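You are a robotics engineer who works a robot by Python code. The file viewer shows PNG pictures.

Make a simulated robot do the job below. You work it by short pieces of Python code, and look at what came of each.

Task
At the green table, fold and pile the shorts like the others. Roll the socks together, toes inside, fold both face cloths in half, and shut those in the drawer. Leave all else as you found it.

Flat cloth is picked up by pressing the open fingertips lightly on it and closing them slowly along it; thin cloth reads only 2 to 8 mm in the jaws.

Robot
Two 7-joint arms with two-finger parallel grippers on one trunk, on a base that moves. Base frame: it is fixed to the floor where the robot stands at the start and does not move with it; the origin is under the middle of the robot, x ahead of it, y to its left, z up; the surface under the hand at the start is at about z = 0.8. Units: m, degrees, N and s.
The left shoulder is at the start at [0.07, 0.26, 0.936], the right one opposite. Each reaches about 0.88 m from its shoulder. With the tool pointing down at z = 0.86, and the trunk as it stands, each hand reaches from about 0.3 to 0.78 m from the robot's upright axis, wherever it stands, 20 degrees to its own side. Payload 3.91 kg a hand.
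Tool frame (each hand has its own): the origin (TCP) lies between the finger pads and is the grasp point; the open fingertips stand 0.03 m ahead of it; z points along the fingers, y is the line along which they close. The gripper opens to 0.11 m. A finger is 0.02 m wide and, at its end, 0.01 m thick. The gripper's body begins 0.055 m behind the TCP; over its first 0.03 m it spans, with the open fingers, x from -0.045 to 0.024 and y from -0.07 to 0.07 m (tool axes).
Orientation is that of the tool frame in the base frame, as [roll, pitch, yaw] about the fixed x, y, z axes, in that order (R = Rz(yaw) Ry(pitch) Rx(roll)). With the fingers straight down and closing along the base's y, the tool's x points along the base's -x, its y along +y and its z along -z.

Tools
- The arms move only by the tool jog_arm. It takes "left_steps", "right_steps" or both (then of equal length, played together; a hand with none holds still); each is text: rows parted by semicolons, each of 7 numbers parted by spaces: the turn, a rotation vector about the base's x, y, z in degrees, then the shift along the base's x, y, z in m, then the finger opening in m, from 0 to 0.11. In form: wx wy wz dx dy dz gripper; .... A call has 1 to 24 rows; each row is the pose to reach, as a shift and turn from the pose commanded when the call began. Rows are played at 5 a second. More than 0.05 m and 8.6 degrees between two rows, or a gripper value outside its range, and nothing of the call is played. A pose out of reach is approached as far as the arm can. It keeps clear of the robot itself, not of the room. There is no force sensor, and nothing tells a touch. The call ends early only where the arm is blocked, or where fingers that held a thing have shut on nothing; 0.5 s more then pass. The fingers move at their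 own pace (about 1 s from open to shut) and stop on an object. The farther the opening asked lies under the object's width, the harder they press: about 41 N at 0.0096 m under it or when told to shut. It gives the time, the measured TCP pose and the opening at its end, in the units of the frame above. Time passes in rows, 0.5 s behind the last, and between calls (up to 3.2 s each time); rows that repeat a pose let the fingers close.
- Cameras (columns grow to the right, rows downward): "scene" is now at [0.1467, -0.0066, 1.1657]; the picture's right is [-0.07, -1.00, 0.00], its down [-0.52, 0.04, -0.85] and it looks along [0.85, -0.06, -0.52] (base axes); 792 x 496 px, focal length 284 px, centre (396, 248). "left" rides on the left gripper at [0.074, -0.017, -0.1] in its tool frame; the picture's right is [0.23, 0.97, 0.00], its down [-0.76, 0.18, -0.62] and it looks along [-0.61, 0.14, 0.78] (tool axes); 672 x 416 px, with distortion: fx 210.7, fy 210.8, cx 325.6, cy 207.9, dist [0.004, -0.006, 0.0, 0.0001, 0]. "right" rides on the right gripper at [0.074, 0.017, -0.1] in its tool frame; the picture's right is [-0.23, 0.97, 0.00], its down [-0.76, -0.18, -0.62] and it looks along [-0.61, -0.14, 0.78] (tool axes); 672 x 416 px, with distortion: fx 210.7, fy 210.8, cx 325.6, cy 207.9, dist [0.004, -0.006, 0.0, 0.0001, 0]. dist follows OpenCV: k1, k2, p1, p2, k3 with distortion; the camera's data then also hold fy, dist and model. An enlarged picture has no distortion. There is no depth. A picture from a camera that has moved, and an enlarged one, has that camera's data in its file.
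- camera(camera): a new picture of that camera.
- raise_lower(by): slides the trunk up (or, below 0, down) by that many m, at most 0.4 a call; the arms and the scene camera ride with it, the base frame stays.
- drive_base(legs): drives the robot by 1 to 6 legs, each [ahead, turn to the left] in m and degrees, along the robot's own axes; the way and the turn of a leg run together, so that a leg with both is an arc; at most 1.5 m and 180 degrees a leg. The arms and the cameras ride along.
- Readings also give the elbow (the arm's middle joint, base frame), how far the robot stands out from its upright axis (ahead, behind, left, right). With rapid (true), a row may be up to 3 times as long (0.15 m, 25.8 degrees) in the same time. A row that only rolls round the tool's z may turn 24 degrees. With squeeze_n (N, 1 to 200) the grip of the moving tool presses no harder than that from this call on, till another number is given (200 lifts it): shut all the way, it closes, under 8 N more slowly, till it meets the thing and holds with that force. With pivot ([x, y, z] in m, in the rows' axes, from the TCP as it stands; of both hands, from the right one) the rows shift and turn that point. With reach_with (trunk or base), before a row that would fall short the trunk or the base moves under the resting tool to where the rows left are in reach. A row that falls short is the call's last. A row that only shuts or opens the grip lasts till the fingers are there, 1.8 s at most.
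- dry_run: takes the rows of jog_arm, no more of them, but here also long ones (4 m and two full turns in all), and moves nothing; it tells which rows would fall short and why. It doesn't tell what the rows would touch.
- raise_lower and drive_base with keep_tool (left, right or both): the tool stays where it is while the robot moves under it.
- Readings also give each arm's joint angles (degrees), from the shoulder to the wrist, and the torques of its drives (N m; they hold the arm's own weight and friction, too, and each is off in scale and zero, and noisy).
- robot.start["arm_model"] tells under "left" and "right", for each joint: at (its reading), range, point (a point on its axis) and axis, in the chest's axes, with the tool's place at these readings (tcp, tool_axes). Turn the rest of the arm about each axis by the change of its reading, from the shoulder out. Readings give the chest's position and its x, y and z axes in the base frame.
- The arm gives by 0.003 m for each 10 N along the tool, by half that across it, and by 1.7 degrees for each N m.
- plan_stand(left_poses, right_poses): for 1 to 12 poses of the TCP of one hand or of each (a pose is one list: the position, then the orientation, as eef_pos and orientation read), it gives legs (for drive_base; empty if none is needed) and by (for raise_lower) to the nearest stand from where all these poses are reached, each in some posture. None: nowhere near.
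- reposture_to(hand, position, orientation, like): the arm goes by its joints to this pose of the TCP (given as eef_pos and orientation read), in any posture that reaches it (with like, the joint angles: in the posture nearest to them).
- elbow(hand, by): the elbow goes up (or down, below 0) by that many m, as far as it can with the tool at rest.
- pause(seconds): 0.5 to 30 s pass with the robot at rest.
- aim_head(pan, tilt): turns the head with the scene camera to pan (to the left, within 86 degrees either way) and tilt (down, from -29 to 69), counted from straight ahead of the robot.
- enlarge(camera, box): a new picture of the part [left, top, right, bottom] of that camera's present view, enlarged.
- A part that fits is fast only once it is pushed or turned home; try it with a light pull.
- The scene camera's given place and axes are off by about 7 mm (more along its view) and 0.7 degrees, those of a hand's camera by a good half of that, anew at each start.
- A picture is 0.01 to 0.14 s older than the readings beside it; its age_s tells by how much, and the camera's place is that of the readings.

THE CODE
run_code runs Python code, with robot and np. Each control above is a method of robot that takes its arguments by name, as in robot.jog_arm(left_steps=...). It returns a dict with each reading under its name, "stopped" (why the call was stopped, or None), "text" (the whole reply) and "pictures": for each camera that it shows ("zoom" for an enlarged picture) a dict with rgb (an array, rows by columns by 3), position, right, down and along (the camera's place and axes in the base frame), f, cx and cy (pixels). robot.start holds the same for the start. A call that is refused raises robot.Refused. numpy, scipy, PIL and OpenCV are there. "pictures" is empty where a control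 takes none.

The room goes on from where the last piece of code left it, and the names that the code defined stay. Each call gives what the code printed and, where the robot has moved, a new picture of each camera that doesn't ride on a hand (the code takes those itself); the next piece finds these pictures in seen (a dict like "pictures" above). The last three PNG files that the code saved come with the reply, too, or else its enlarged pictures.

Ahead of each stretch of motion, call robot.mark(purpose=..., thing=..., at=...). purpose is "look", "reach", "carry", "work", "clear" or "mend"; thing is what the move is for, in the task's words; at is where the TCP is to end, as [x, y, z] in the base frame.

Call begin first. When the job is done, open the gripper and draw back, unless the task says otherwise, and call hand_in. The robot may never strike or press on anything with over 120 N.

Request:
begin()

```text
The code runs in /workdir/runs/start0.
time_s: 0.0
left_eef_pos: [0.5747, 0.2654, 0.9159]
left_orientation: [180.0, 0.0, -180.0]
left_width: 0.11
left_joint angles: [135.7, 19.3, -132.9, 80.9, -74.1, 45.6, 141.5]
left_joint torques: [22.37, -1.81, 4.48, -5.77, 0.06, 0.04, -0.17]
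left_elbow: [0.34, 0.364, 1.183]
right_eef_pos: [0.5837, -0.2876, 0.9029]
right_orientation: [180.0, 0.0, 180.0]
right_width: 0.11
right_joint angles: [134.0, 20.9, -134.0, 79.1, -74.3, 44.2, 138.3]
right_joint torques: [18.42, -1.46, 4.58, -5.03, -0.23, 0.24, -0.13]
right_elbow: [0.345, -0.374, 1.172]
trunk travel left (down, up): [-0.446, 0.494]
robot x, y, heading: [-0.0024, -0.0, 0.1]
stands out: [0.64, 0.28, 0.45, 0.46]
chest position: [0.0002, 0.0, 0.9364]
chest axes: [[1.0, 0.0, -0.0002], [0.0, 1.0, 0.0], [0.0002, 0.0, 1.0]]
head pan, tilt: [-3.9, 31.6]
at 0 s; pictures: scene
```

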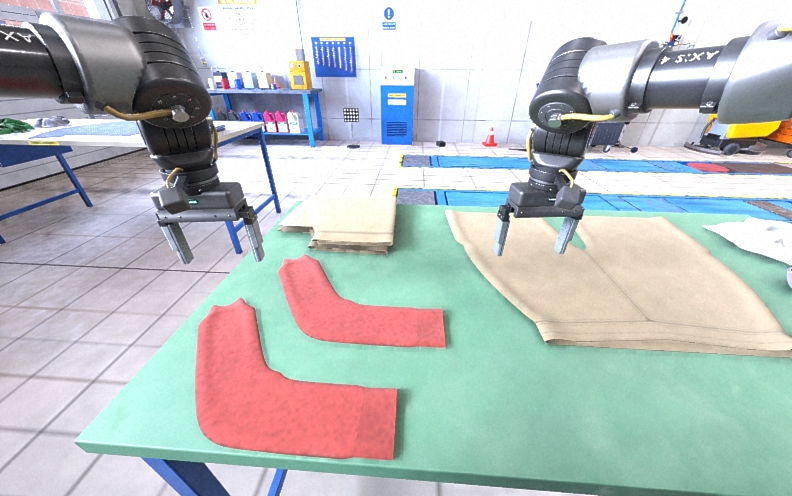

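```python
import pprint
print({k:v for k,v in robot.start.items() if k not in('pictures',)})
from PIL import Image
p=robot.start['pictures']['scene']
print({k:v for k,v in p.items() if k!='rgb'})
for c in ['left','right']:
    r=robot.camera(camera=c)
    p=r['pictures'][c]
    print({k:v for k,v in p.items() if k!='rgb'})
    Image.fromarray(p['rgb']).save(c+'.png')
```

```text
{'stopped': None, 'text': 'time_s: 0.0\nleft_eef_pos: [0.5747, 0.2654, 0.9159]\nleft_orientation: [180.0, 0.0, -180.0]\nleft_width: 0.11\nleft_joint angles: [135.7, 19.3, -132.9, 80.9, -74.1, 45.6, 141.5]\nleft_joint torques: [22.37, -1.81, 4.48, -5.77, 0.06, 0.04, -0.17]\nleft_elbow: [0.34, 0.364, 1.183]\nright_eef_pos: [0.5837, -0.2876, 0.9029]\nright_orientation: [180.0, 0.0, 180.0]\nright_width: 0.11\nright_joint angles: [134.0, 20.9, -134.0, 79.1, -74.3, 44.2, 138.3]\nright_joint torques: [18.42, -1.46, 4.58, -5.03, -0.23, 0.24, -0.13]\nright_elbow: [0.345, -0.374, 1.172]\ntrunk travel left (down, up): [-0.446, 0.494]\nrobot x, y, heading: [-0.0024, -0.0, 0.1]\nstands out: [0.64, 0.28, 0.45, 0.46]\nchest position: [0.0002, 0.0, 0.9364]\nchest axes: [[1.0, 0.0, -0.0002], [0.0, 1.0, 0.0], [0.0002, 0.0, 1.0]]\nhead pan, tilt: [-3.9, 31.6]', 'time_s': 0.0, 'left_eef_pos': [0.5747, 0.2654, 0.9159], 'left_orientation': [180.0, 0.0, -180.0], 'left_width': 0.11, 'left_joint angles': [135.7, 19.3, -132.9, 80.9, -74.1, 45.6, 141.5], 'left_joint torques': [22.37, -1.81, 4.48, -5.77, 0.06, 0.04, -0.17], 'left_elbow': [0.34, 0.364, 1.183], 'right_eef_pos': [0.5837, -0.2876, 0.9029], 'right_orientation': [180.0, 0.0, 180.0], 'right_width': 0.11, 'right_joint angles': [134.0, 20.9, -134.0, 79.1, -74.3, 44.2, 138.3], 'right_joint torques': [18.42, -1.46, 4.58, -5.03, -0.23, 0.24, -0.13], 'right_elbow': [0.345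, -0.374, 1.172], 'trunk travel left (down, up)': [-0.446, 0.494], 'robot x, y, heading': [-0.0024, -0.0, 0.1], 'stands out': [0.64, 0.28, 0.45, 0.46], 'chest position': [0.0002, 0.0, 0.9364], 'chest axes': [[1.0, 0.0, -0.0002], [0.0, 1.0, 0.0], [0.0002, 0.0, 1.0]], 'head pan, tilt': [-3.9, 31.6], 'arm_model': {'left': {'at': [135.68, 19.32, -132.85, 80.93, -74.13, 45.62, 141.5], 'range': [[-66.0, 170.0], [-23.0, 147.0], [-147.0, 147.0], [2.0, 144.0], [-84.0, 84.0], [-115.0, 115.0], [-172.0, 172.0]], 'point': [[0.0698, 0.1878, 0.0001], [0.0698, 0.2602, 0.0001], [0.1446, 0.2977, 0.0767], [0.3396, 0.3639, 0.2463], [0.531, 0.231, 0.224], [0.5744, 0.2655, 0.1698], [0.5744, 0.2655, 0.1148]], 'axis': [[0.0, -1.0, 0.0], [-0.7156, 0.0, 0.6985], [-0.6592, -0.3309, -0.6753], [0.3674, 0.6418, -0.6731], [-0.5476, -0.4357, -0.7144], [-0.6227, 0.7824, 0.0], [0.0004, 0.0003, 1.0]], 'slides': [False, False, False, False, False, False, False], 'tcp': [0.5743, 0.2654, -0.0202], 'tool_axes': [[-1.0, -0.0002, 0.0004], [-0.0002, 1.0, -0.0003], [-0.0004, -0.0003, -1.0]]}, 'right': {'at': [133.98, 20.92, -134.0, 79.15, -74.28, 44.24, 138.26], 'range': [[-66.0, 170.0], [-23.0, 147.0], [-147.0, 147.0], [2.0, 144.0], [-84.0, 84.0], [-115.0, 115.0], [-172.0, 172.0]], 'point': [[0.0698, -0.1878, 0.0001], [0.0698, -0.2601, 0.0001], [0.1461, -0.3007, 0.0737], [0.3448, -0.3744, 0.2356], [0.5428, -0.2517, 0.2123], [0.5832, -0.2876, 0.1568], [0.5832, -0.2876, 0.1018]], 'axis': [[0.0, -1.0, 0.0], [0.6945, 0.0, -0.7195], [0.672, -0.357, 0.6488], [-0.3212, 0.6489, 0.6898], [0.5344, -0.4771, 0.6977], [0.6656, 0.7463, 0.0006], [0.0004, 0.0004, -1.0]], 'slides': [False, False, False, False, False, False, False], 'tcp': [0.5833, -0.2876, -0.0332], 'tool_axes': [[-1.0, -0.0002, -0.0004], [-0.0002, 1.0, 0.0004],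 [0.0004, 0.0004, -1.0]]}}}
{'position': array([ 0.1467, -0.0066,  1.1657]), 'right': array([-0.0687, -0.9976,  0.    ]), 'down': array([-0.5233,  0.036 , -0.8514]), 'along': array([ 0.8494, -0.0585, -0.5245]), 'f': 283.6, 'cx': 396.0, 'cy': 248.0, 'age_s': 0.121}
{'position': array([0.5018, 0.2491, 1.0178]), 'right': array([-2.267e-01,  9.740e-01,  3.000e-04]), 'down': array([0.7626, 0.1773, 0.6221]), 'along': array([ 0.6058,  0.1413, -0.7829]), 'f': 210.7, 'cx': 325.6, 'cy': 207.9, 'fy': 210.8, 'dist': array([ 0.004 , -0.006 ,  0.    ,  0.0001,  0.    ]), 'model': 'radial', 'age_s': 0.125}
{'position': array([ 0.5093, -0.2702,  1.0036]), 'right': array([2.277e-01, 9.737e-01, 6.000e-04]), 'down': array([ 0.7618, -0.1785,  0.6228]), 'along': array([ 0.6065, -0.1413, -0.7824]), 'f': 210.7, 'cx': 325.6, 'cy': 207.9, 'fy': 210.8, 'dist': array([ 0.004 , -0.006 ,  0.    ,  0.0001,  0.    ]), 'model': 'radial', 'age_s': 0.102}
at 0 s; pictures: left.png, right.png
```

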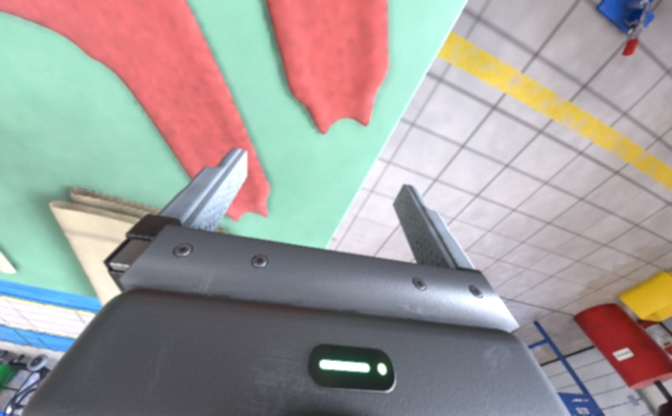

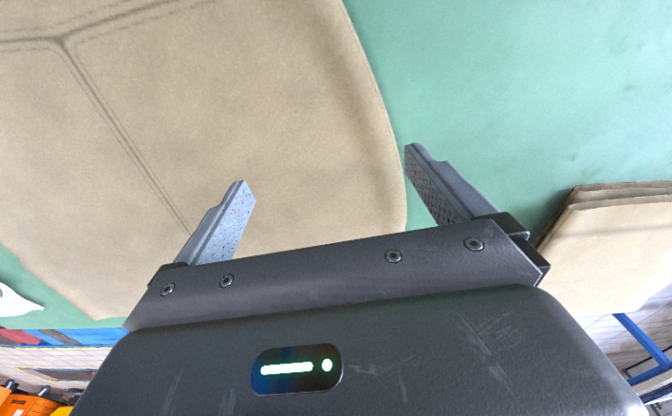

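```python
def save(p,name,scale=1):
    im=Image.fromarray(p['rgb'])
    if scale!=1: im=im.resize((int(im.width*scale),int(im.height*scale)),Image.LANCZOS)
    im.save(name)
S0=robot.start['pictures']['scene']
z=robot.enlarge(camera='scene',box=[260,175,420,275]); Zpile=z['pictures']['zoom']; save(Zpile,'pile.png')
print({k:v for k,v in Zpile.items() if k!='rgb'},Zpile['rgb'].shape)
z=robot.enlarge(camera='scene',box=[150,230,470,470]); Zsock=z['pictures']['zoom']; save(Zsock,'sock.png')
robot.mark(purpose='look',thing='face cloths and drawer',at=[0.5837,-0.2876,0.9029])
r=robot.aim_head(pan=-48,tilt=35)
print(r['text'])
```

```text
{'position': array([ 0.1467, -0.0066,  1.1657]), 'right': array([-0.0687, -0.9976,  0.    ]), 'down': array([-0.5233,  0.036 , -0.8514]), 'along': array([ 0.8494, -0.0585, -0.5245]), 'f': 1403.7, 'cx': 673.2, 'cy': 361.9, 'age_s': 0.121} (496, 792, 3)
time_s: 1.5
left_eef_pos: [0.5747, 0.2654, 0.9159]
left_orientation: [180.0, 0.0, -180.0]
left_width: 0.11
left_joint angles: [135.7, 19.3, -132.9, 80.9, -74.1, 45.6, 141.5]
left_joint torques: [22.75, -1.34, 4.69, -5.54, 0.07, 0.15, -0.13]
left_elbow: [0.34, 0.364, 1.183]
right_eef_pos: [0.5837, -0.2876, 0.9029]
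right_orientation: [180.0, 0.0, 180.0]
right_width: 0.11
right_joint angles: [134.0, 20.9, -134.0, 79.1, -74.3, 44.2, 138.3]
right_joint torques: [18.59, -1.41, 4.26, -5.03, -0.23, 0.25, -0.09]
right_elbow: [0.345, -0.374, 1.172]
trunk travel left (down, up): [-0.446, 0.494]
robot x, y, heading: [-0.0024, -0.0, 0.1]
stands out: [0.64, 0.28, 0.45, 0.46]
chest position: [0.0002, 0.0, 0.9364]
chest axes: [[1.0, 0.0, -0.0002], [0.0, 1.0, 0.0], [0.0002, 0.0, 1.0]]
head pan, tilt: [-48.1, 35.0]
at 2 s; pictures: scene, pile.png, sock.png
```

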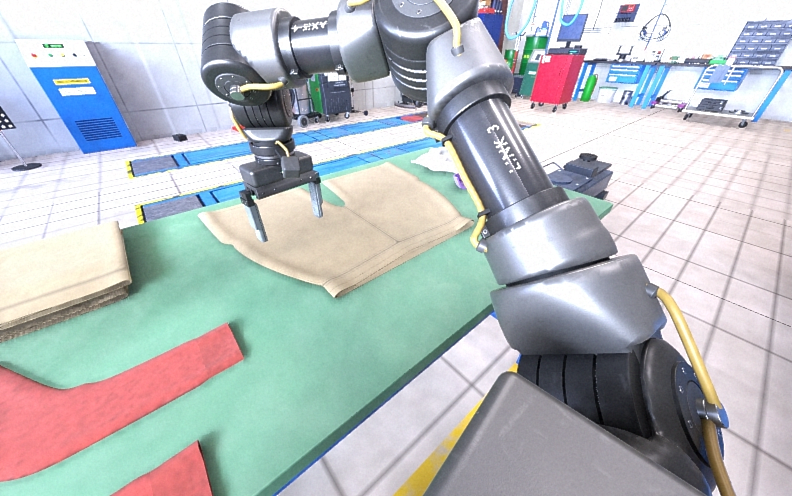

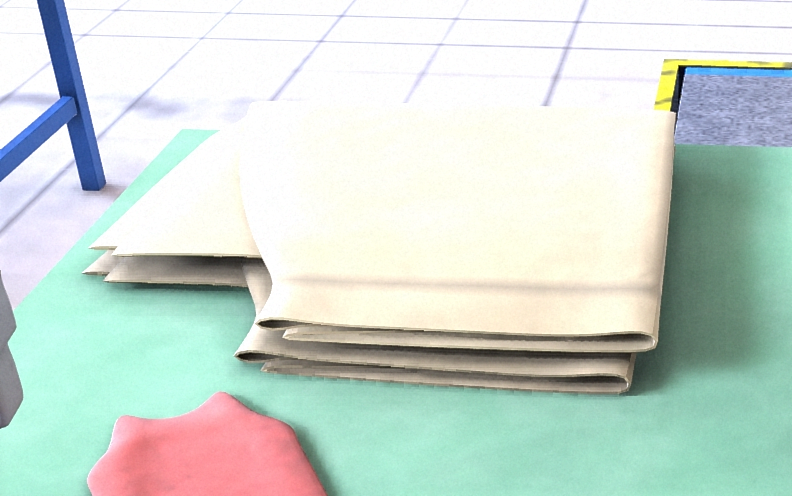

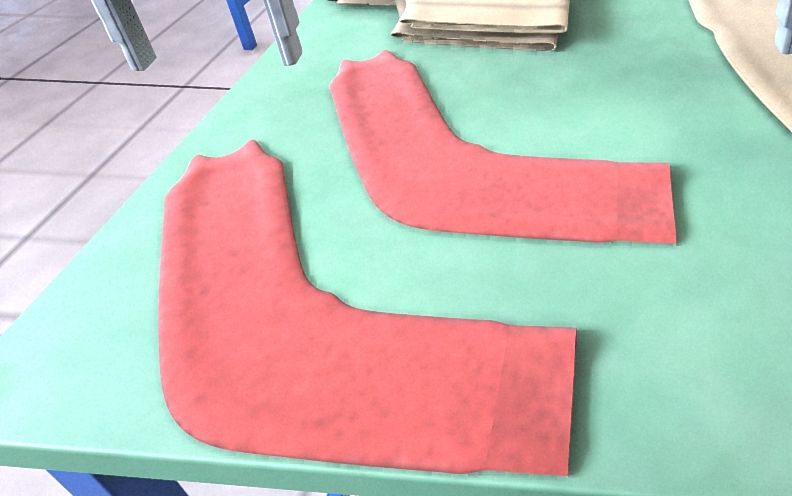

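```python
S1=seen['scene']
print({k:v for k,v in S1.items() if k!='rgb'})
z=robot.enlarge(camera='scene',box=[380,120,640,280]); save(z['pictures']['zoom'],'a.png')
z=robot.enlarge(camera='scene',box=[180,130,500,330]); save(z['pictures']['zoom'],'b.png')
z=robot.enlarge(camera='scene',box=[0,205,220,350]); save(z['pictures']['zoom'],'c.png')
def ray(p,u,v):
    x=(u-p['cx'])/p['f']; y=(v-p['cy'])/p.get('fy',p['f'])
    d=p['along']+x*p['right']+y*p['down']
    return d/np.linalg.norm(d)
def hit(p,u,v,z):
    d=ray(p,u,v); t=(z-p['position'][2])/d[2]
    return p['position']+t*d
def proj(p,P):
    d=np.asarray(P,float)-p['position']
    return np.stack([p['cx']+p['f']*(d@p['right'])/(d@p['along']), p['cy']+p.get('fy',p['f'])*(d@p['down'])/(d@p['along'])],-1)
for uv in [(75,441),(298,201),(792,215),(700,490)]:
    print(uv,hit(S0,*uv,0.8))
print(hit(S1,612,204,0.8),hit(S1,280,485,0.8))
```

```text
{'position': array([ 0.1136, -0.0704,  1.1601]), 'right': array([-7.438e-01, -6.684e-01,  1.000e-04]), 'down': array([-0.3836,  0.4267, -0.819 ]), 'along': array([ 0.5474, -0.6093, -0.5737]), 'f': 283.6, 'cx': 396.0, 'cy': 248.0, 'age_s': 0.102}
(75, 441) [0.33587119 0.35620144 0.8       ]
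(298, 201) [1.06225005 0.26072272 0.8       ]
(792, 215) [ 0.84672743 -1.25789524  0.8       ]
(700, 490) [ 0.24293833 -0.32731973  0.8       ]
[ 0.14618616 -1.0256341   0.8       ] [ 0.26559643 -0.0644812   0.8       ]
at 2 s; pictures: a.png, b.png, c.png
```

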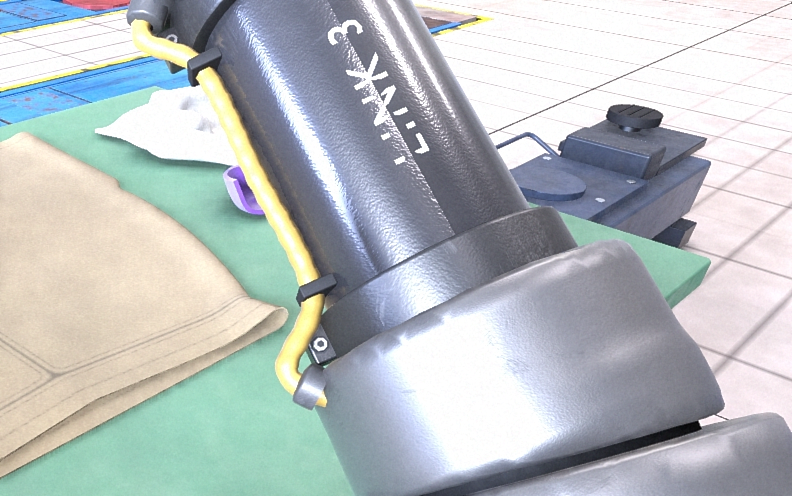

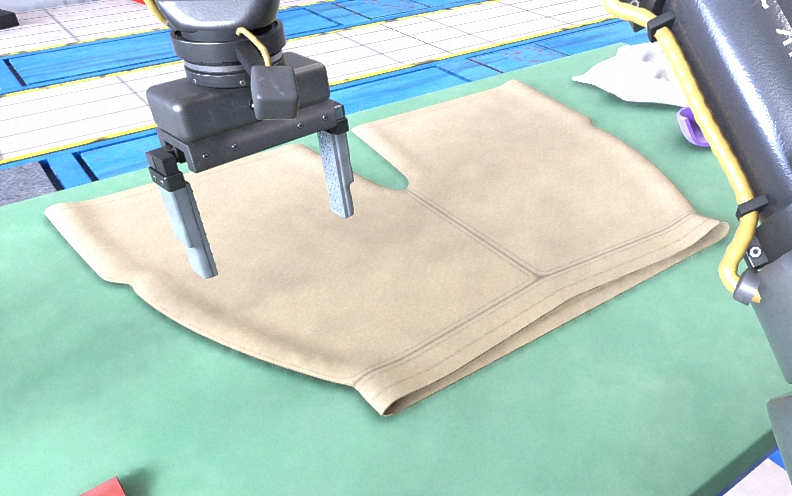

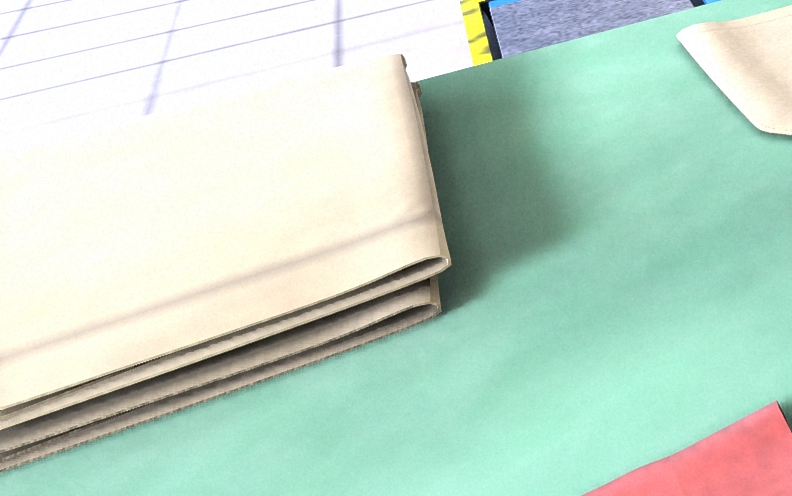

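```python
robot.mark(purpose='look',thing='face cloths and drawer',at=[0.5837,-0.2876,1.25])
r=robot.raise_lower(by=0.35)
print(r['text'])
```

```text
time_s: 6.2
left_eef_pos: [0.5752, 0.2655, 1.2652]
left_orientation: [180.0, -0.1, -180.0]
left_width: 0.11
left_joint angles: [135.6, 19.3, -132.8, 80.8, -74.2, 45.7, 141.4]
left_joint torques: [23.46, -2.83, 3.85, -4.96, -0.04, 0.07, -0.1]
left_elbow: [0.34, 0.364, 1.532]
right_eef_pos: [0.5841, -0.2874, 1.2518]
right_orientation: [180.0, 0.0, 180.0]
right_width: 0.11
right_joint angles: [133.9, 20.9, -134.0, 79.1, -74.3, 44.2, 138.2]
right_joint torques: [19.0, -2.13, 3.92, -4.9, -0.28, 0.32, -0.13]
right_elbow: [0.345, -0.374, 1.521]
trunk travel left (down, up): [-0.796, 0.144]
robot x, y, heading: [-0.0024, -0.0, 0.1]
stands out: [0.64, 0.28, 0.45, 0.46]
chest position: [0.0005, 0.0, 1.2858]
chest axes: [[1.0, 0.0, -0.0004], [0.0, 1.0, 0.0], [0.0004, 0.0, 1.0]]
head pan, tilt: [-48.1, 35.0]
at 6 s; pictures: scene
```

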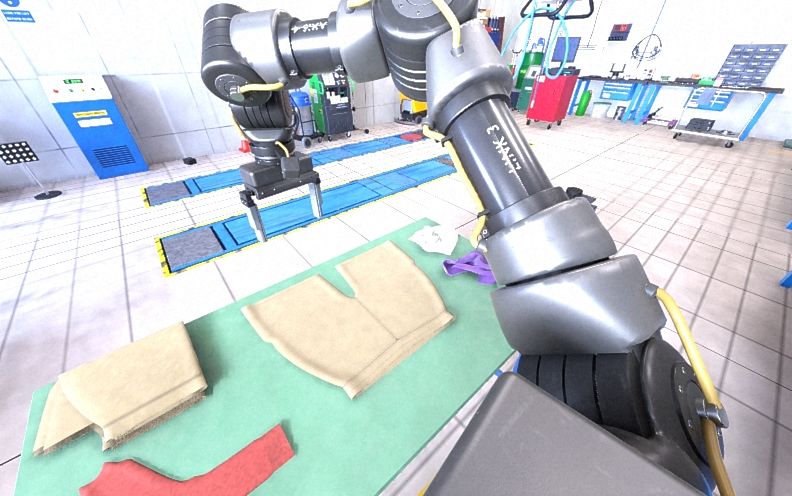

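```python
S2=seen['scene']
z=robot.enlarge(camera='scene',box=[380,200,540,300]); save(z['pictures']['zoom'],'a.png')
robot.mark(purpose='look',thing='shorts, pile and socks',at=[0.5837,-0.2876,1.25])
r=robot.aim_head(pan=-8,tilt=55)
S3=robot.camera(camera='scene')['pictures']['scene']; save(S3,'b.png',1.6)
Z3=[robot.enlarge(camera='scene',box=b)['pictures']['zoom'] for b in ([230,100,430,225],[400,110,680,285],[180,180,460,355])]
robot.mark(purpose='look',thing='face cloths and drawer',at=[0.5837,-0.2876,1.25])
r=robot.aim_head(pan=50,tilt=28)
```

```text
at 9 s; pictures: scene, a.png, b.png
```

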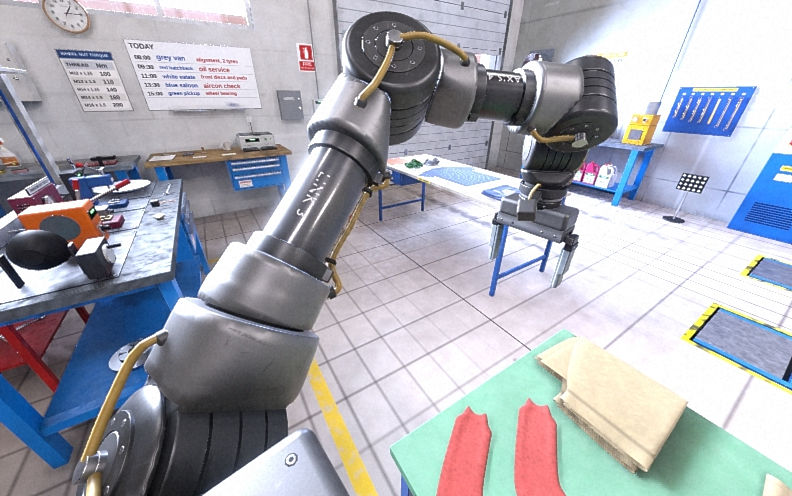

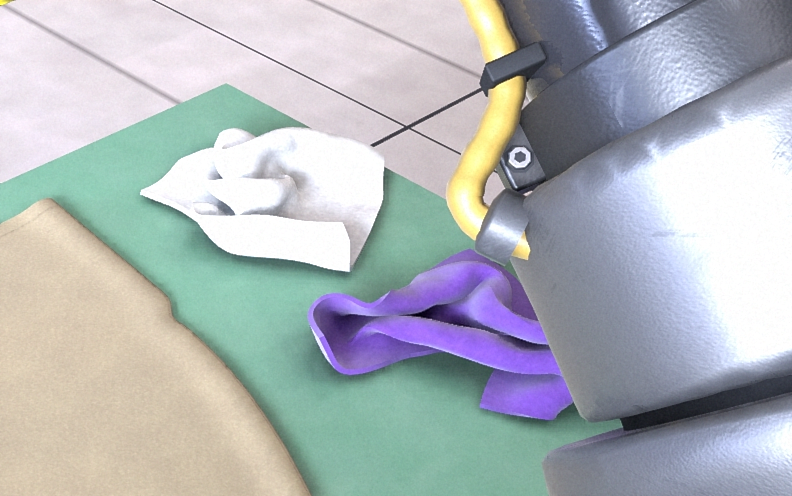

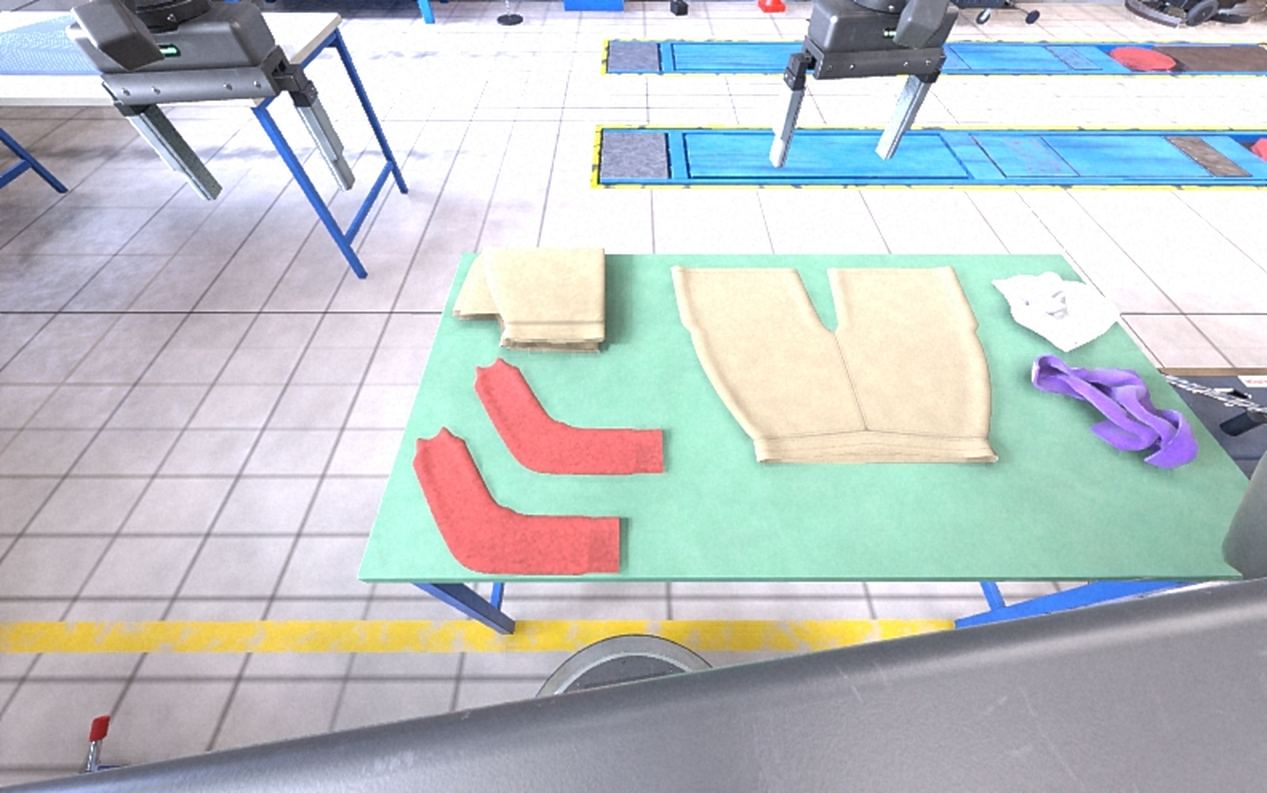

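```python
S4=seen['scene']
print({k:v for k,v in S4.items() if k!='rgb'})
Z4=robot.enlarge(camera='scene',box=[365,135,535,240])['pictures']['zoom']; save(Z4,'a.png',1.5)
Z5=robot.enlarge(camera='scene',box=[120,110,320,235])['pictures']['zoom']; save(Z5,'b.png')
save(Z3[0],'c.png',1.5)
```

```text
{'position': array([0.1137, 0.0754, 1.5213]), 'right': array([ 7.656e-01, -6.434e-01, -2.000e-04]), 'down': array([-0.3021, -0.3592, -0.883 ]), 'along': array([ 0.568 ,  0.676 , -0.4693]), 'f': 283.6, 'cx': 396.0, 'cy': 248.0, 'age_s': 0.096}
at 9 s; pictures: a.png, b.png, c.png
```

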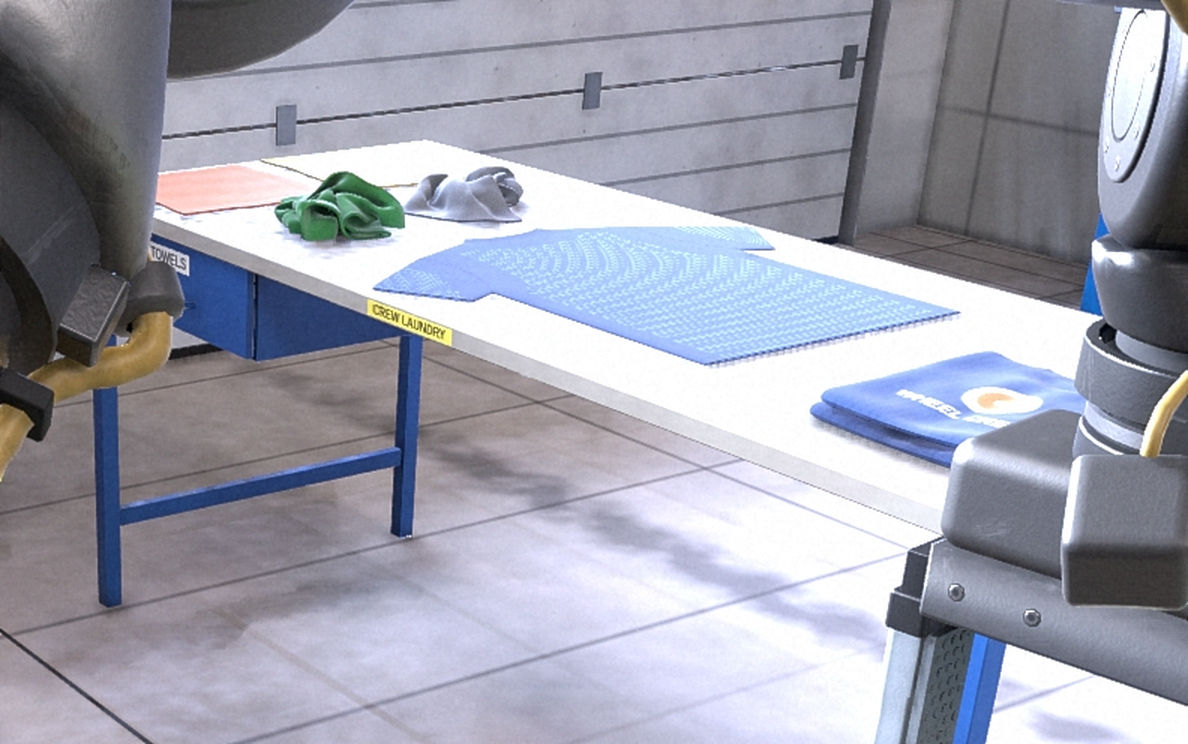

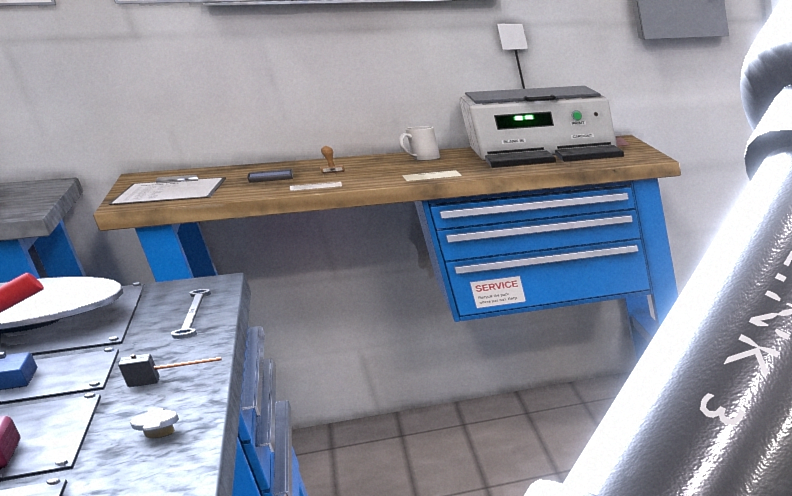

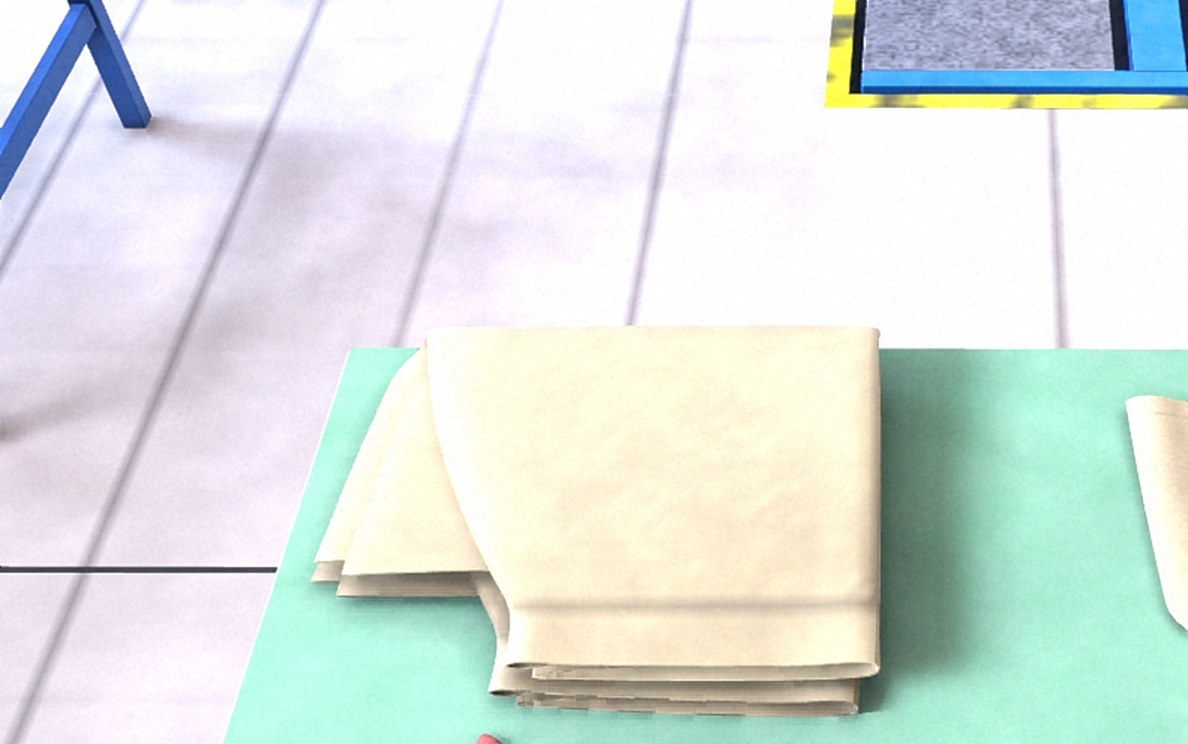

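```python
import cv2
def tri(obs):
    A=np.zeros((3,3));b=np.zeros(3)
    for p,u,v in obs:
        d=ray(p,u,v); M=np.eye(3)-np.outer(d,d); A+=M; b+=M@p['position']
    X=np.linalg.solve(A,b)
    res=[np.linalg.norm(np.cross(X-p['position'],ray(p,u,v))) for p,u,v in obs]
    return X.round(4),np.round(res,4)
print('near-left corner',tri([(S0,75,441),(S3,360/1.6,578/1.6),(S4,390,445)]))
print('far-left',tri([(S0,298,201),(S3,462/1.6,254/1.6),(S4,563,329.5)]))
print('sock cuff',tri([(S0,393,459),(S3,619/1.6,573/1.6)]),tri([(S0,398,389),(S3,620/1.6,518/1.6)]))
print('sock2 cuff',tri([(S0,445,347),(S3,664/1.6,472/1.6),(S1,244,358),(S2,296,457)]))
print('waist',tri([(S0,546,343),(S3,760/1.6,461/1.6),(S1,335,297),(S2,352,399)]))
def topview(p,z,x0,x1,y0,y1,ppm=1000,ang=0,org=(0,0),grid=0.05):
    # picture: up = +x', left = +y' in a frame turned by ang about org
    H=int((x1-x0)*ppm);W=int((y1-y0)*ppm)
    xs=x1-(np.arange(H)+.5)/ppm; ys=y1-(np.arange(W)+.5)/ppm
    X,Y=np.meshgrid(xs,ys,indexing='ij')
    c,s=np.cos(np.radians(ang)),np.sin(np.radians(ang))
    P=np.stack([org[0]+c*X-s*Y,org[1]+s*X+c*Y,np.full_like(X,z)],-1)
    uv=proj(p,P).astype(np.float32)
    front=((P-p['position'])@p['along'])>0
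    uv[~front]=-10
    im=cv2.remap(p['rgb'],uv[...,0]-.5,uv[...,1]-.5,cv2.INTER_CUBIC)
    if grid:
        ov=im.copy()
        for gx in np.arange(np.ceil(x0/grid)*grid,x1,grid):
            r=int((x1-gx)*ppm); cv2.line(ov,(0,r),(W,r),(0,0,0),1)
            cv2.putText(im,'%.2f'%gx,(2,r-2),0,0.4,(0,0,200),1);cv2.putText(ov,'%.2f'%gx,(2,r-2),0,0.4,(0,0,200),1)
        for gy in np.arange(np.ceil(y0/grid)*grid,y1,grid):
            r=int((y1-gy)*ppm); cv2.line(ov,(r,0),(r,H),(0,0,0),1)
            cv2.putText(im,'%.2f'%gy,(r+1,12),0,0.4,(0,0,200),1);cv2.putText(ov,'%.2f'%gy,(r+1,12),0,0.4,(0,0,200),1)
        im=cv2.addWeighted(im,.75,ov,.25,0)
    return im
Image.fromarray(topview(S3,0.8,0.2,1.15,-1.1,0.5,ppm=950,ang=-8)).save('a.png')
```

```text
near-left corner (array([0.3449, 0.3705, 0.7829]), array([0.002 , 0.0066, 0.0049]))
far-left (array([1.0445, 0.262 , 0.805 ]), array([0.0063, 0.0025, 0.008 ]))
sock cuff (array([ 0.2951, -0.0132,  0.7929]), array([0.0002, 0.0002])) (array([ 0.3734, -0.0246,  0.8008]), array([0.0003, 0.0003]))
sock2 cuff (array([ 0.4362, -0.1049,  0.8002]), array([0.0019, 0.0038, 0.0006, 0.0048]))
waist (array([ 0.4372, -0.2673,  0.7985]), array([0.001 , 0.0014, 0.0011, 0.0009]))
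at 9 s; pictures: a.png
```

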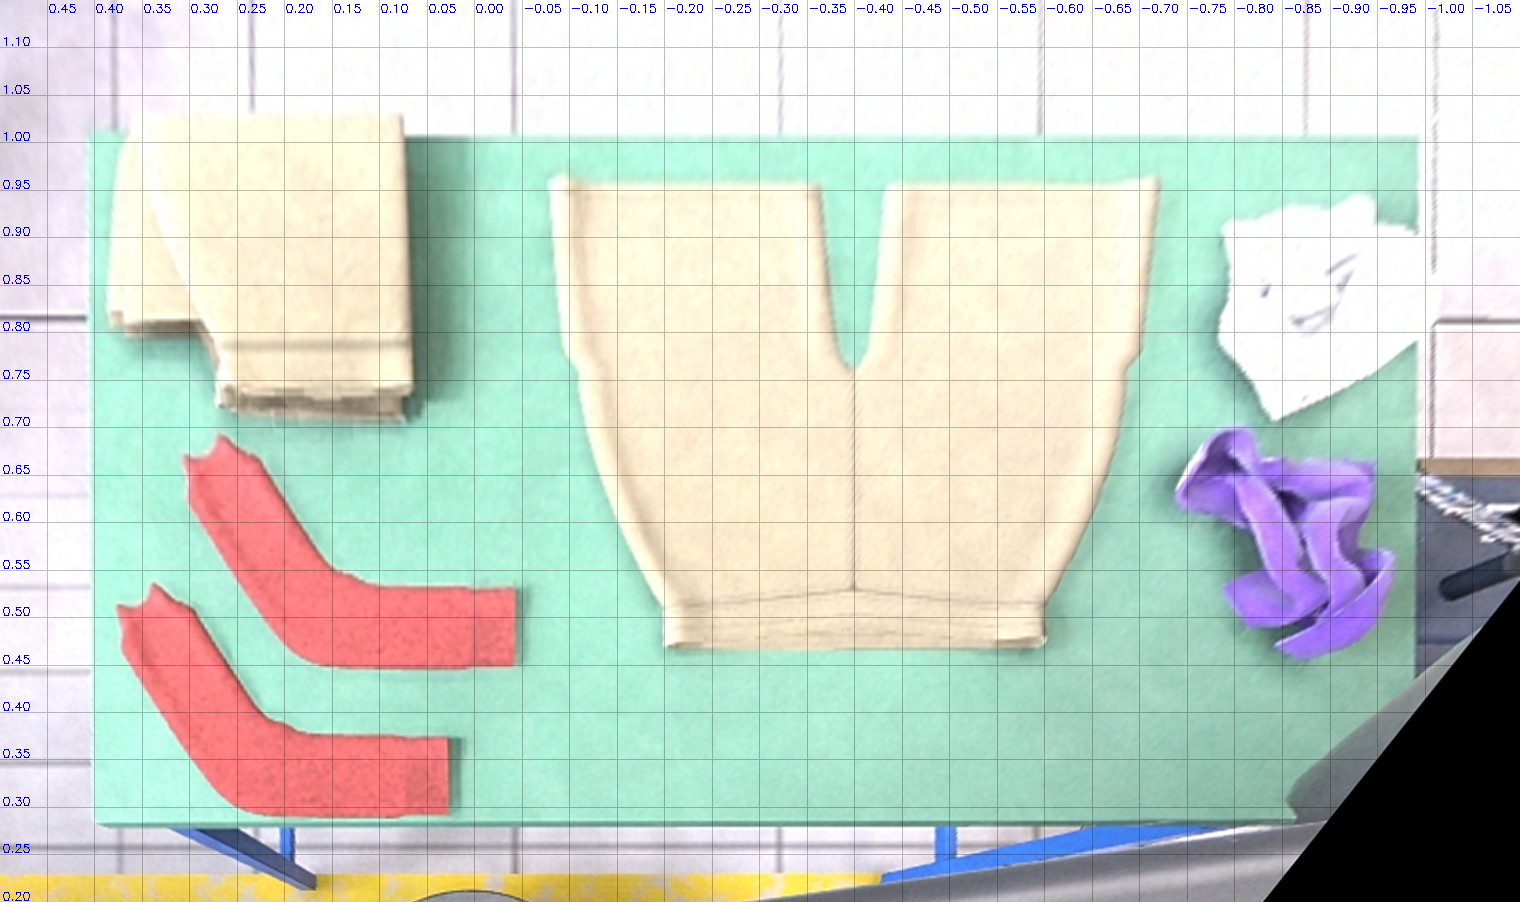

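```python
ANG=-8.0
def R2(a): 
    c,s=np.cos(np.radians(a)),np.sin(np.radians(a)); return np.array([[c,-s,0],[s,c,0],[0,0,1]])
def T2B(P): return np.asarray(P,float)@R2(ANG).T
def B2T(P): return np.asarray(P,float)@R2(ANG)
a=topview(S3,0.0,-0.6,3.4,-2.0,3.6,ppm=140,ang=-8,grid=0.5)
b=topview(S4,0.0,-0.6,3.4,-2.0,3.6,ppm=140,ang=-8,grid=0.5)
c=topview(S2,0.0,-0.6,3.4,-2.0,3.6,ppm=140,ang=-8,grid=0.5)
d=topview(S4,0.8,-0.6,3.4,-2.0,3.6,ppm=140,ang=-8,grid=0.5)
Image.fromarray(np.vstack([np.hstack([a,b]),np.hstack([c,d])])).save('a.png')
Zp=Z3[0]
k=1.5
for name,o in {'top waist L':[(Zpile,257,321),(Zp,506/k,664/k)],'top waist R':[(Zpile,657,343),(Zp,880/k,668/k)],
  'top far R':[(Zpile,674,113),(Zp,879/k,329/k)],'top far L':[(Zpile,252,103),(Zp,428/k,329/k)],
  'hem up tip':[(Zpile,112,254),(Zp,342/k,575/k)],'hem up tip2':[(Zpile,89,248),(Zp,314/k,562/k)],
  'hem low tip':[(Zpile,104,281),(Zp,336/k,597/k)],'low waist R':[(Zpile,630,390),(Zp,859/k,712/k)],'low waist L':[(Zpile,235,355),(Zp,488/k,692/k)]}.items():
    X,res=tri(o); print(name,B2T(X).round(3),res)
def pose(P,yaw=0): return list(T2B(P))+[180,0,180+yaw]
print(robot.plan_stand(left_poses=[pose([0.97,0.33,0.89])],right_poses=[pose([0.97,0.08,0.89])])['text'])
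print(robot.plan_stand(left_poses=[pose([0.49,-0.58,0.83]),pose([0.49,-0.22,0.83])],right_poses=[pose([0.93,-0.7,0.83]),pose([0.93,-0.1,0.83])])['text'])
```

```text
top waist L [0.719 0.256 0.826] [0.0001 0.0001]
top waist R [0.722 0.062 0.821] [0. 0.]
top far R [0.985 0.072 0.833] [0.0005 0.0005]
top far L [0.987 0.347 0.832] [0.0005 0.0005]
hem up tip [0.785 0.356 0.825] [0.0001 0.0001]
hem up tip2 [0.799 0.376 0.821] [0.0001 0.0001]
hem low tip [0.784 0.364 0.809] [0.0001 0.0001]
low waist R [0.707 0.074 0.803] [0.0002 0.0002]
low waist L [0.716 0.269 0.809] [0.0001 0.0001]
legs: [[0.0, 33.7], [1.0817, 0.0], [0.0, -93.7]]
by: -0.1
legs: None
by: None
at 9 s; pictures: scene, a.png
```

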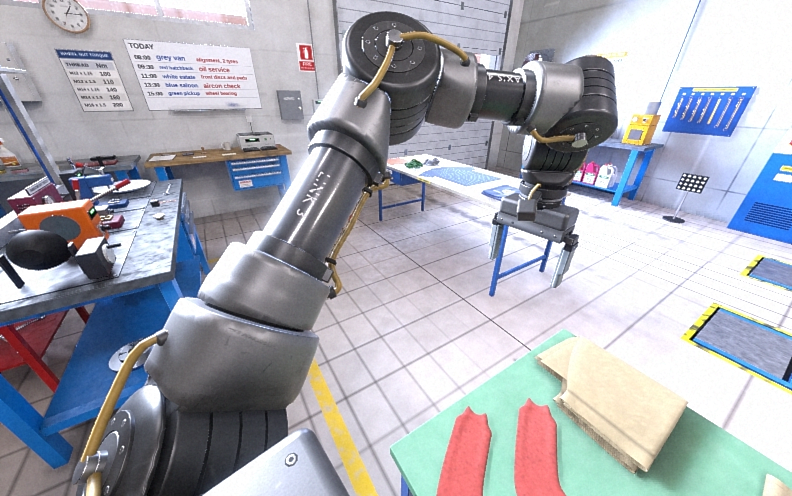

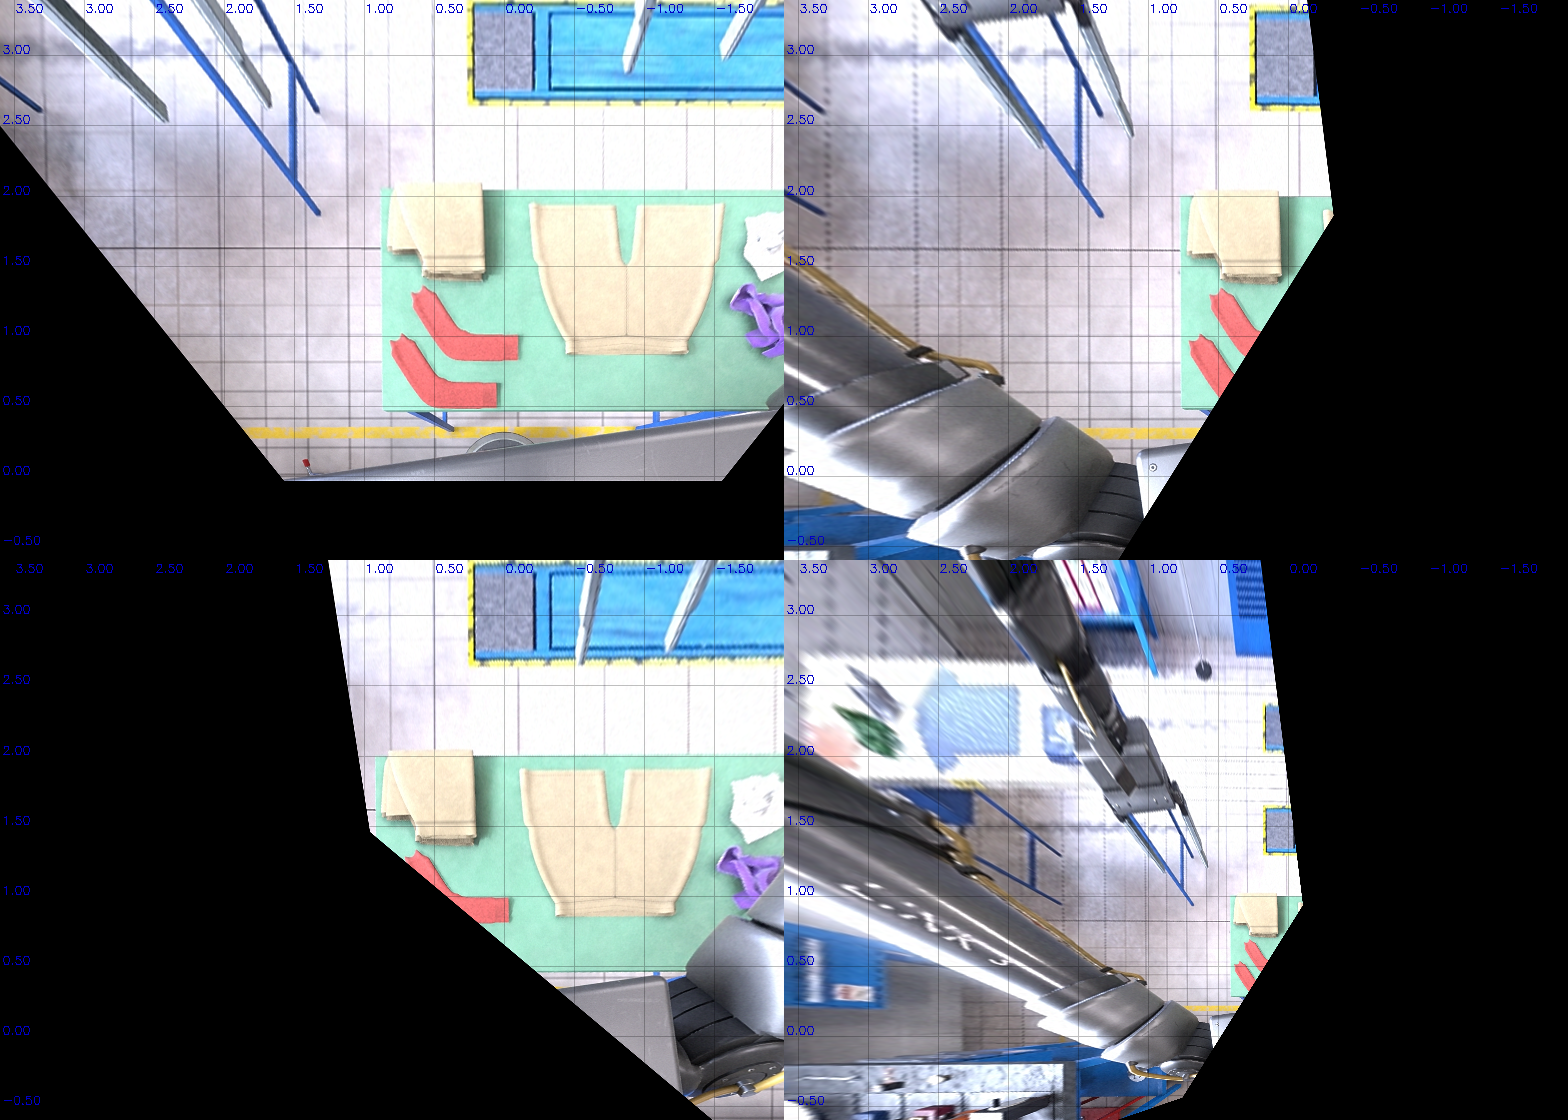

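```python
from scipy.spatial.transform import Rotation as Rot
from scipy.optimize import least_squares
# red-handled thing
L0={'position': np.array([0.5018, 0.2491, 1.0178]), 'right': np.array([-2.267e-01,  9.740e-01,  3.000e-04]), 'down': np.array([0.7626, 0.1773, 0.6221]), 'along': np.array([ 0.6058,  0.1413, -0.7829]), 'f': 210.7, 'cx': 325.6, 'cy': 207.9}
X,res=tri([(L0,630,47),(S3,100/1.6,727/1.6)]); print('red handle',B2T(X),res)
def plane(p,a,b):
    n=np.cross(ray(p,*a),ray(p,*b)); n/=np.linalg.norm(n); return n,n@p['position']
n1,d1=plane(S3,(0,786/1.6),(1267/1.6,577/1.6)); n2,d2=plane(S2,(505,378),(428,495))
print('chest edge',np.linalg.solve(np.array([n1,n2,[0,1,0]]),[d1,d2,-0.05]), S3['position'])
AM=robot.start['arm_model']
def fk(h,q,full=False):
    m=AM[h]; R=np.eye(3); t=np.zeros(3); pts=[]
    for i in range(7):
        a=np.array(m['axis'][i]); a=a/np.linalg.norm(a); p=np.array(m['point'][i])
        pts.append(R@p+t)
        Ri=Rot.from_rotvec(a*np.radians(q[i]-m['at'][i])).as_matrix()
        t=R@(p-Ri@p)+t; R=R@Ri
    P=R@np.array(m['tcp'])+t; Rt=R@np.array(m['tool_axes']).T
    return (P,Rt,np.array(pts)) if full else (P,Rt)
def ik(h,P,Rt,q0=None,margin=3):
    m=AM[h]; rg=np.array(m['range']); q0=np.array(m['at'] if q0 is None else q0,float)
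    lo,hi=rg[:,0]+margin,rg[:,1]-margin
    q0=np.clip(q0,lo+.1,hi-.1)
    def f(q):
        p,r=fk(h,q)
        return np.r_[(p-P)*1000,Rot.from_matrix(r@Rt.T).as_rotvec()*200,(q-q0)*0.01]
    s=least_squares(f,q0,bounds=(lo,hi),max_nfev=60)
    e=f(s.x); return s.x,np.linalg.norm(e[:3]),np.degrees(np.linalg.norm(e[3:6])/200)
RD=np.diag([-1.,1,-1])
def tool(yaw=0,tilt=0,tdir=0):
    # fingers down, turned by yaw about z; then leaned by tilt so that the fingers point toward heading tdir
    ax=R2(tdir)@np.array([0,-1.,0])
    return Rot.from_rotvec(ax*np.radians(tilt)).as_matrix()@R2(yaw)@RD
for dz in (-0.1,-0.15,-0.2,-0.25):
    print(dz,[ (x,round(ik('right',np.array([x,-0.26,dz]),tool())[1],1)) for x in (0.2,0.3,0.7,0.74,0.78)])
for yaw in range(-180,181,45):
    q,e,a=ik('right',np.array([0.55,-0.2,-0.15]),tool(yaw)); print(yaw,q.round(0),round(e,1),round(a,1))
```

```text
red handle [0.09885086 1.31283379 0.1001    ] [0.0042 0.0042]
chest edge [ 0.13381733 -0.05        1.32528912] [ 0.1263 -0.0107  1.4791]
-0.1 [(0.2, np.float64(96.3)), (0.3, np.float64(39.8)), (0.7, np.float64(5.4)), (0.74, np.float64(17.9)), (0.78, np.float64(31.1))]
-0.15 [(0.2, np.float64(97.8)), (0.3, np.float64(42.7)), (0.7, np.float64(1.2)), (0.74, np.float64(14.1)), (0.78, np.float64(27.8))]
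-0.2 [(0.2, np.float64(93.0)), (0.3, np.float64(41.7)), (0.7, np.float64(0.0)), (0.74, np.float64(11.7)), (0.78, np.float64(25.8))]
-0.25 [(0.2, np.float64(84.5)), (0.3, np.float64(37.0)), (0.7, np.float64(0.0)), (0.74, np.float64(10.6)), (0.78, np.float64(25.4))]
-180 [ 132.   13. -144.  100.  -42.   34.   -9.] 0.0 0.0
-135 [  99.   11. -144.   25.  -81.   85.  169.] 132.0 73.1
-90 [ 109.    6. -144.   42.  -81.   72.  169.] 82.9 41.7
-45 [ 116.   10. -130.   65.  -81.   48.  169.] 41.5 17.6
0 [ 123.   21. -124.   97.  -65.   28.  163.] 0.0 0.0
45 [ 125.   19. -130.   98.  -59.   30.  120.] 0.0 0.0
90 [ 128.   17. -136.   99.  -52.   31.   77.] 0.0 0.0
135 [ 131.   14. -142.   99.  -45.   33.   35.] 0.0 0.0
180 [ 132.   13. -144.  100.  -42.   34.   -9.] 0.0 0.0
at 9 s; pictures: none, as the robot has not moved
```

```python
def rodr(a,th):
    K=np.array([[0,-a[2],a[1]],[a[2],0,-a[0]],[-a[1],a[0],0]])
    return np.eye(3)+np.sin(th)[:,None,None]*K+(1-np.cos(th))[:,None,None]*(K@K)
def fkv(h,Q):
    m=AM[h];N=len(Q);R=np.tile(np.eye(3),(N,1,1));t=np.zeros((N,3));pts=[];axs=[]
    for i in range(7):
        a=np.array(m['axis'][i]);a=a/np.linalg.norm(a);p=np.array(m['point'][i])
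        pts.append(R@p+t);axs.append(R@a)
        Ri=rodr(a,np.radians(Q[:,i]-m['at'][i]))
        t=np.einsum('nij,nj->ni',R,p-Ri@p)+t;R=R@Ri
    return R@np.array(m['tcp'])+t,R@np.array(m['tool_axes']).T,np.stack(pts,1),np.stack(axs,1)
def ikv(h,P,Rt,Q0,it=60,margin=3):
    rg=np.array(AM[h]['range']);lo,hi=rg[:,0]+margin,rg[:,1]-margin
    Q=np.clip(np.array(Q0,float),lo,hi);w=0.2
    for k in range(it):
        p,r,pts,axs=fkv(h,Q)
        e=np.c_[P-p,w*Rot.from_matrix(Rt@r.transpose(0,2,1)).as_rotvec()]
        J=np.concatenate([np.cross(axs,p[:,None]-pts),w*axs],2).transpose(0,2,1)
        for rep in range(2):
            dq=np.einsum('nji,nj->ni',J,np.linalg.solve(J@J.transpose(0,2,1)+2e-4*np.eye(6),e[...,None])[...,0])
            blk=((Q<=lo+1e-6)&(dq<0))|((Q>=hi-1e-6)&(dq>0))
            J=J*(~blk)[:,None,:]
        dq=np.degrees(dq);dq/=np.maximum(1,np.abs(dq).max(1)/20)[:,None]
        Q=np.clip(Q+dq,lo,hi)
    p,r,pts,axs=fkv(h,Q)
    return Q,np.linalg.norm(P-p,axis=1),np.degrees(Rot.from_matrix(Rt@r.transpose(0,2,1)).magnitude())
def rmap(h,dz,Rt,seeds):
    xs=np.arange(0.85,0.09,-0.05);ys=np.arange(0.45,-0.86,-0.05)
    if h=='left': ys=ys+0.4
    G=np.array([[x,y,dz] for x in xs for y in ys]);ok=np.zeros(len(G),int)
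    for j,s in enumerate(seeds):
        Q,e,a=ikv(h,G,np.tile(Rt,(len(G),1,1)),np.tile(s,(len(G),1)))
        ok=np.where((ok==0)&(e<0.002)&(a<1),j+1,ok)
    ok=ok.reshape(len(xs),len(ys))
    print('dz',dz,'y from',ys[0].round(2),'to',ys[-1].round(2))
    for x,r in zip(xs,ok): print('%.2f'%x,''.join('.123456'[v] for v in r))
seeds=[[128,17,-136,99,-52,31,77],[60,50,-70,90,-60,60,60],[20,20,0,90,0,-80,0],[20,20,0,90,0,80,0]]
for dz in (-0.15,-0.3,-0.42):
    rmap('right',dz,tool(90),seeds)
```

```text
dz -0.15 y from 0.45 to -0.85
0.85 ...........................
0.80 ...........................
0.75 ............33333..........
0.70 ..........3331113333.......
0.65 .........1111111111..3.....
0.60 ........1111111111111..3...
0.55 ........11111111111111433..
0.50 .......1111111111111111443.
0.45 .......1111111111111144443.
0.40 .......111111111111444..443
0.35 .......111111...411......43
0.30 .......1111.......4....1..4
0.25 .......111.............121.
0.20 ........11..........2221.11
0.15 ....................222222.
0.10 .....................222222
dz -0.3 y from 0.45 to -0.85
0.85 ...........................
0.80 ...........................
0.75 .............333...........
0.70 .........33311111333.......
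0.65 .........1111111111133.....
0.60 ........111111111111113....
0.55 ........1111111111111113...
0.50 .......111111111111111113..
0.45 .......1111111111111111113.
0.40 .......11111111111111111113
0.35 .......11111111111111111113
0.30 .......11111......111111111
0.25 ........111........11111111
0.20 ...................22111111
0.15 ....................1211111
0.10 ....................1121111
dz -0.42 y from 0.45 to -0.85
0.85 ...........................
0.80 ...........................
0.75 ...........................
0.70 ...........3333333.........
0.65 .........311111111113......
0.60 ........31111111111111.....
0.55 ........1111111111111113...
0.50 .......111111111111111113..
0.45 .......111111111111111111..
0.40 .......1111111111111111111.
0.35 .......11111111111111111113
0.30 .......11111111111111111111
0.25 ........111111..11111111111
0.20 .........112.....1111111111
0.15 ..................111111111
0.10 ..................111111111
at 9 s; pictures: none, as the robot has not moved
```

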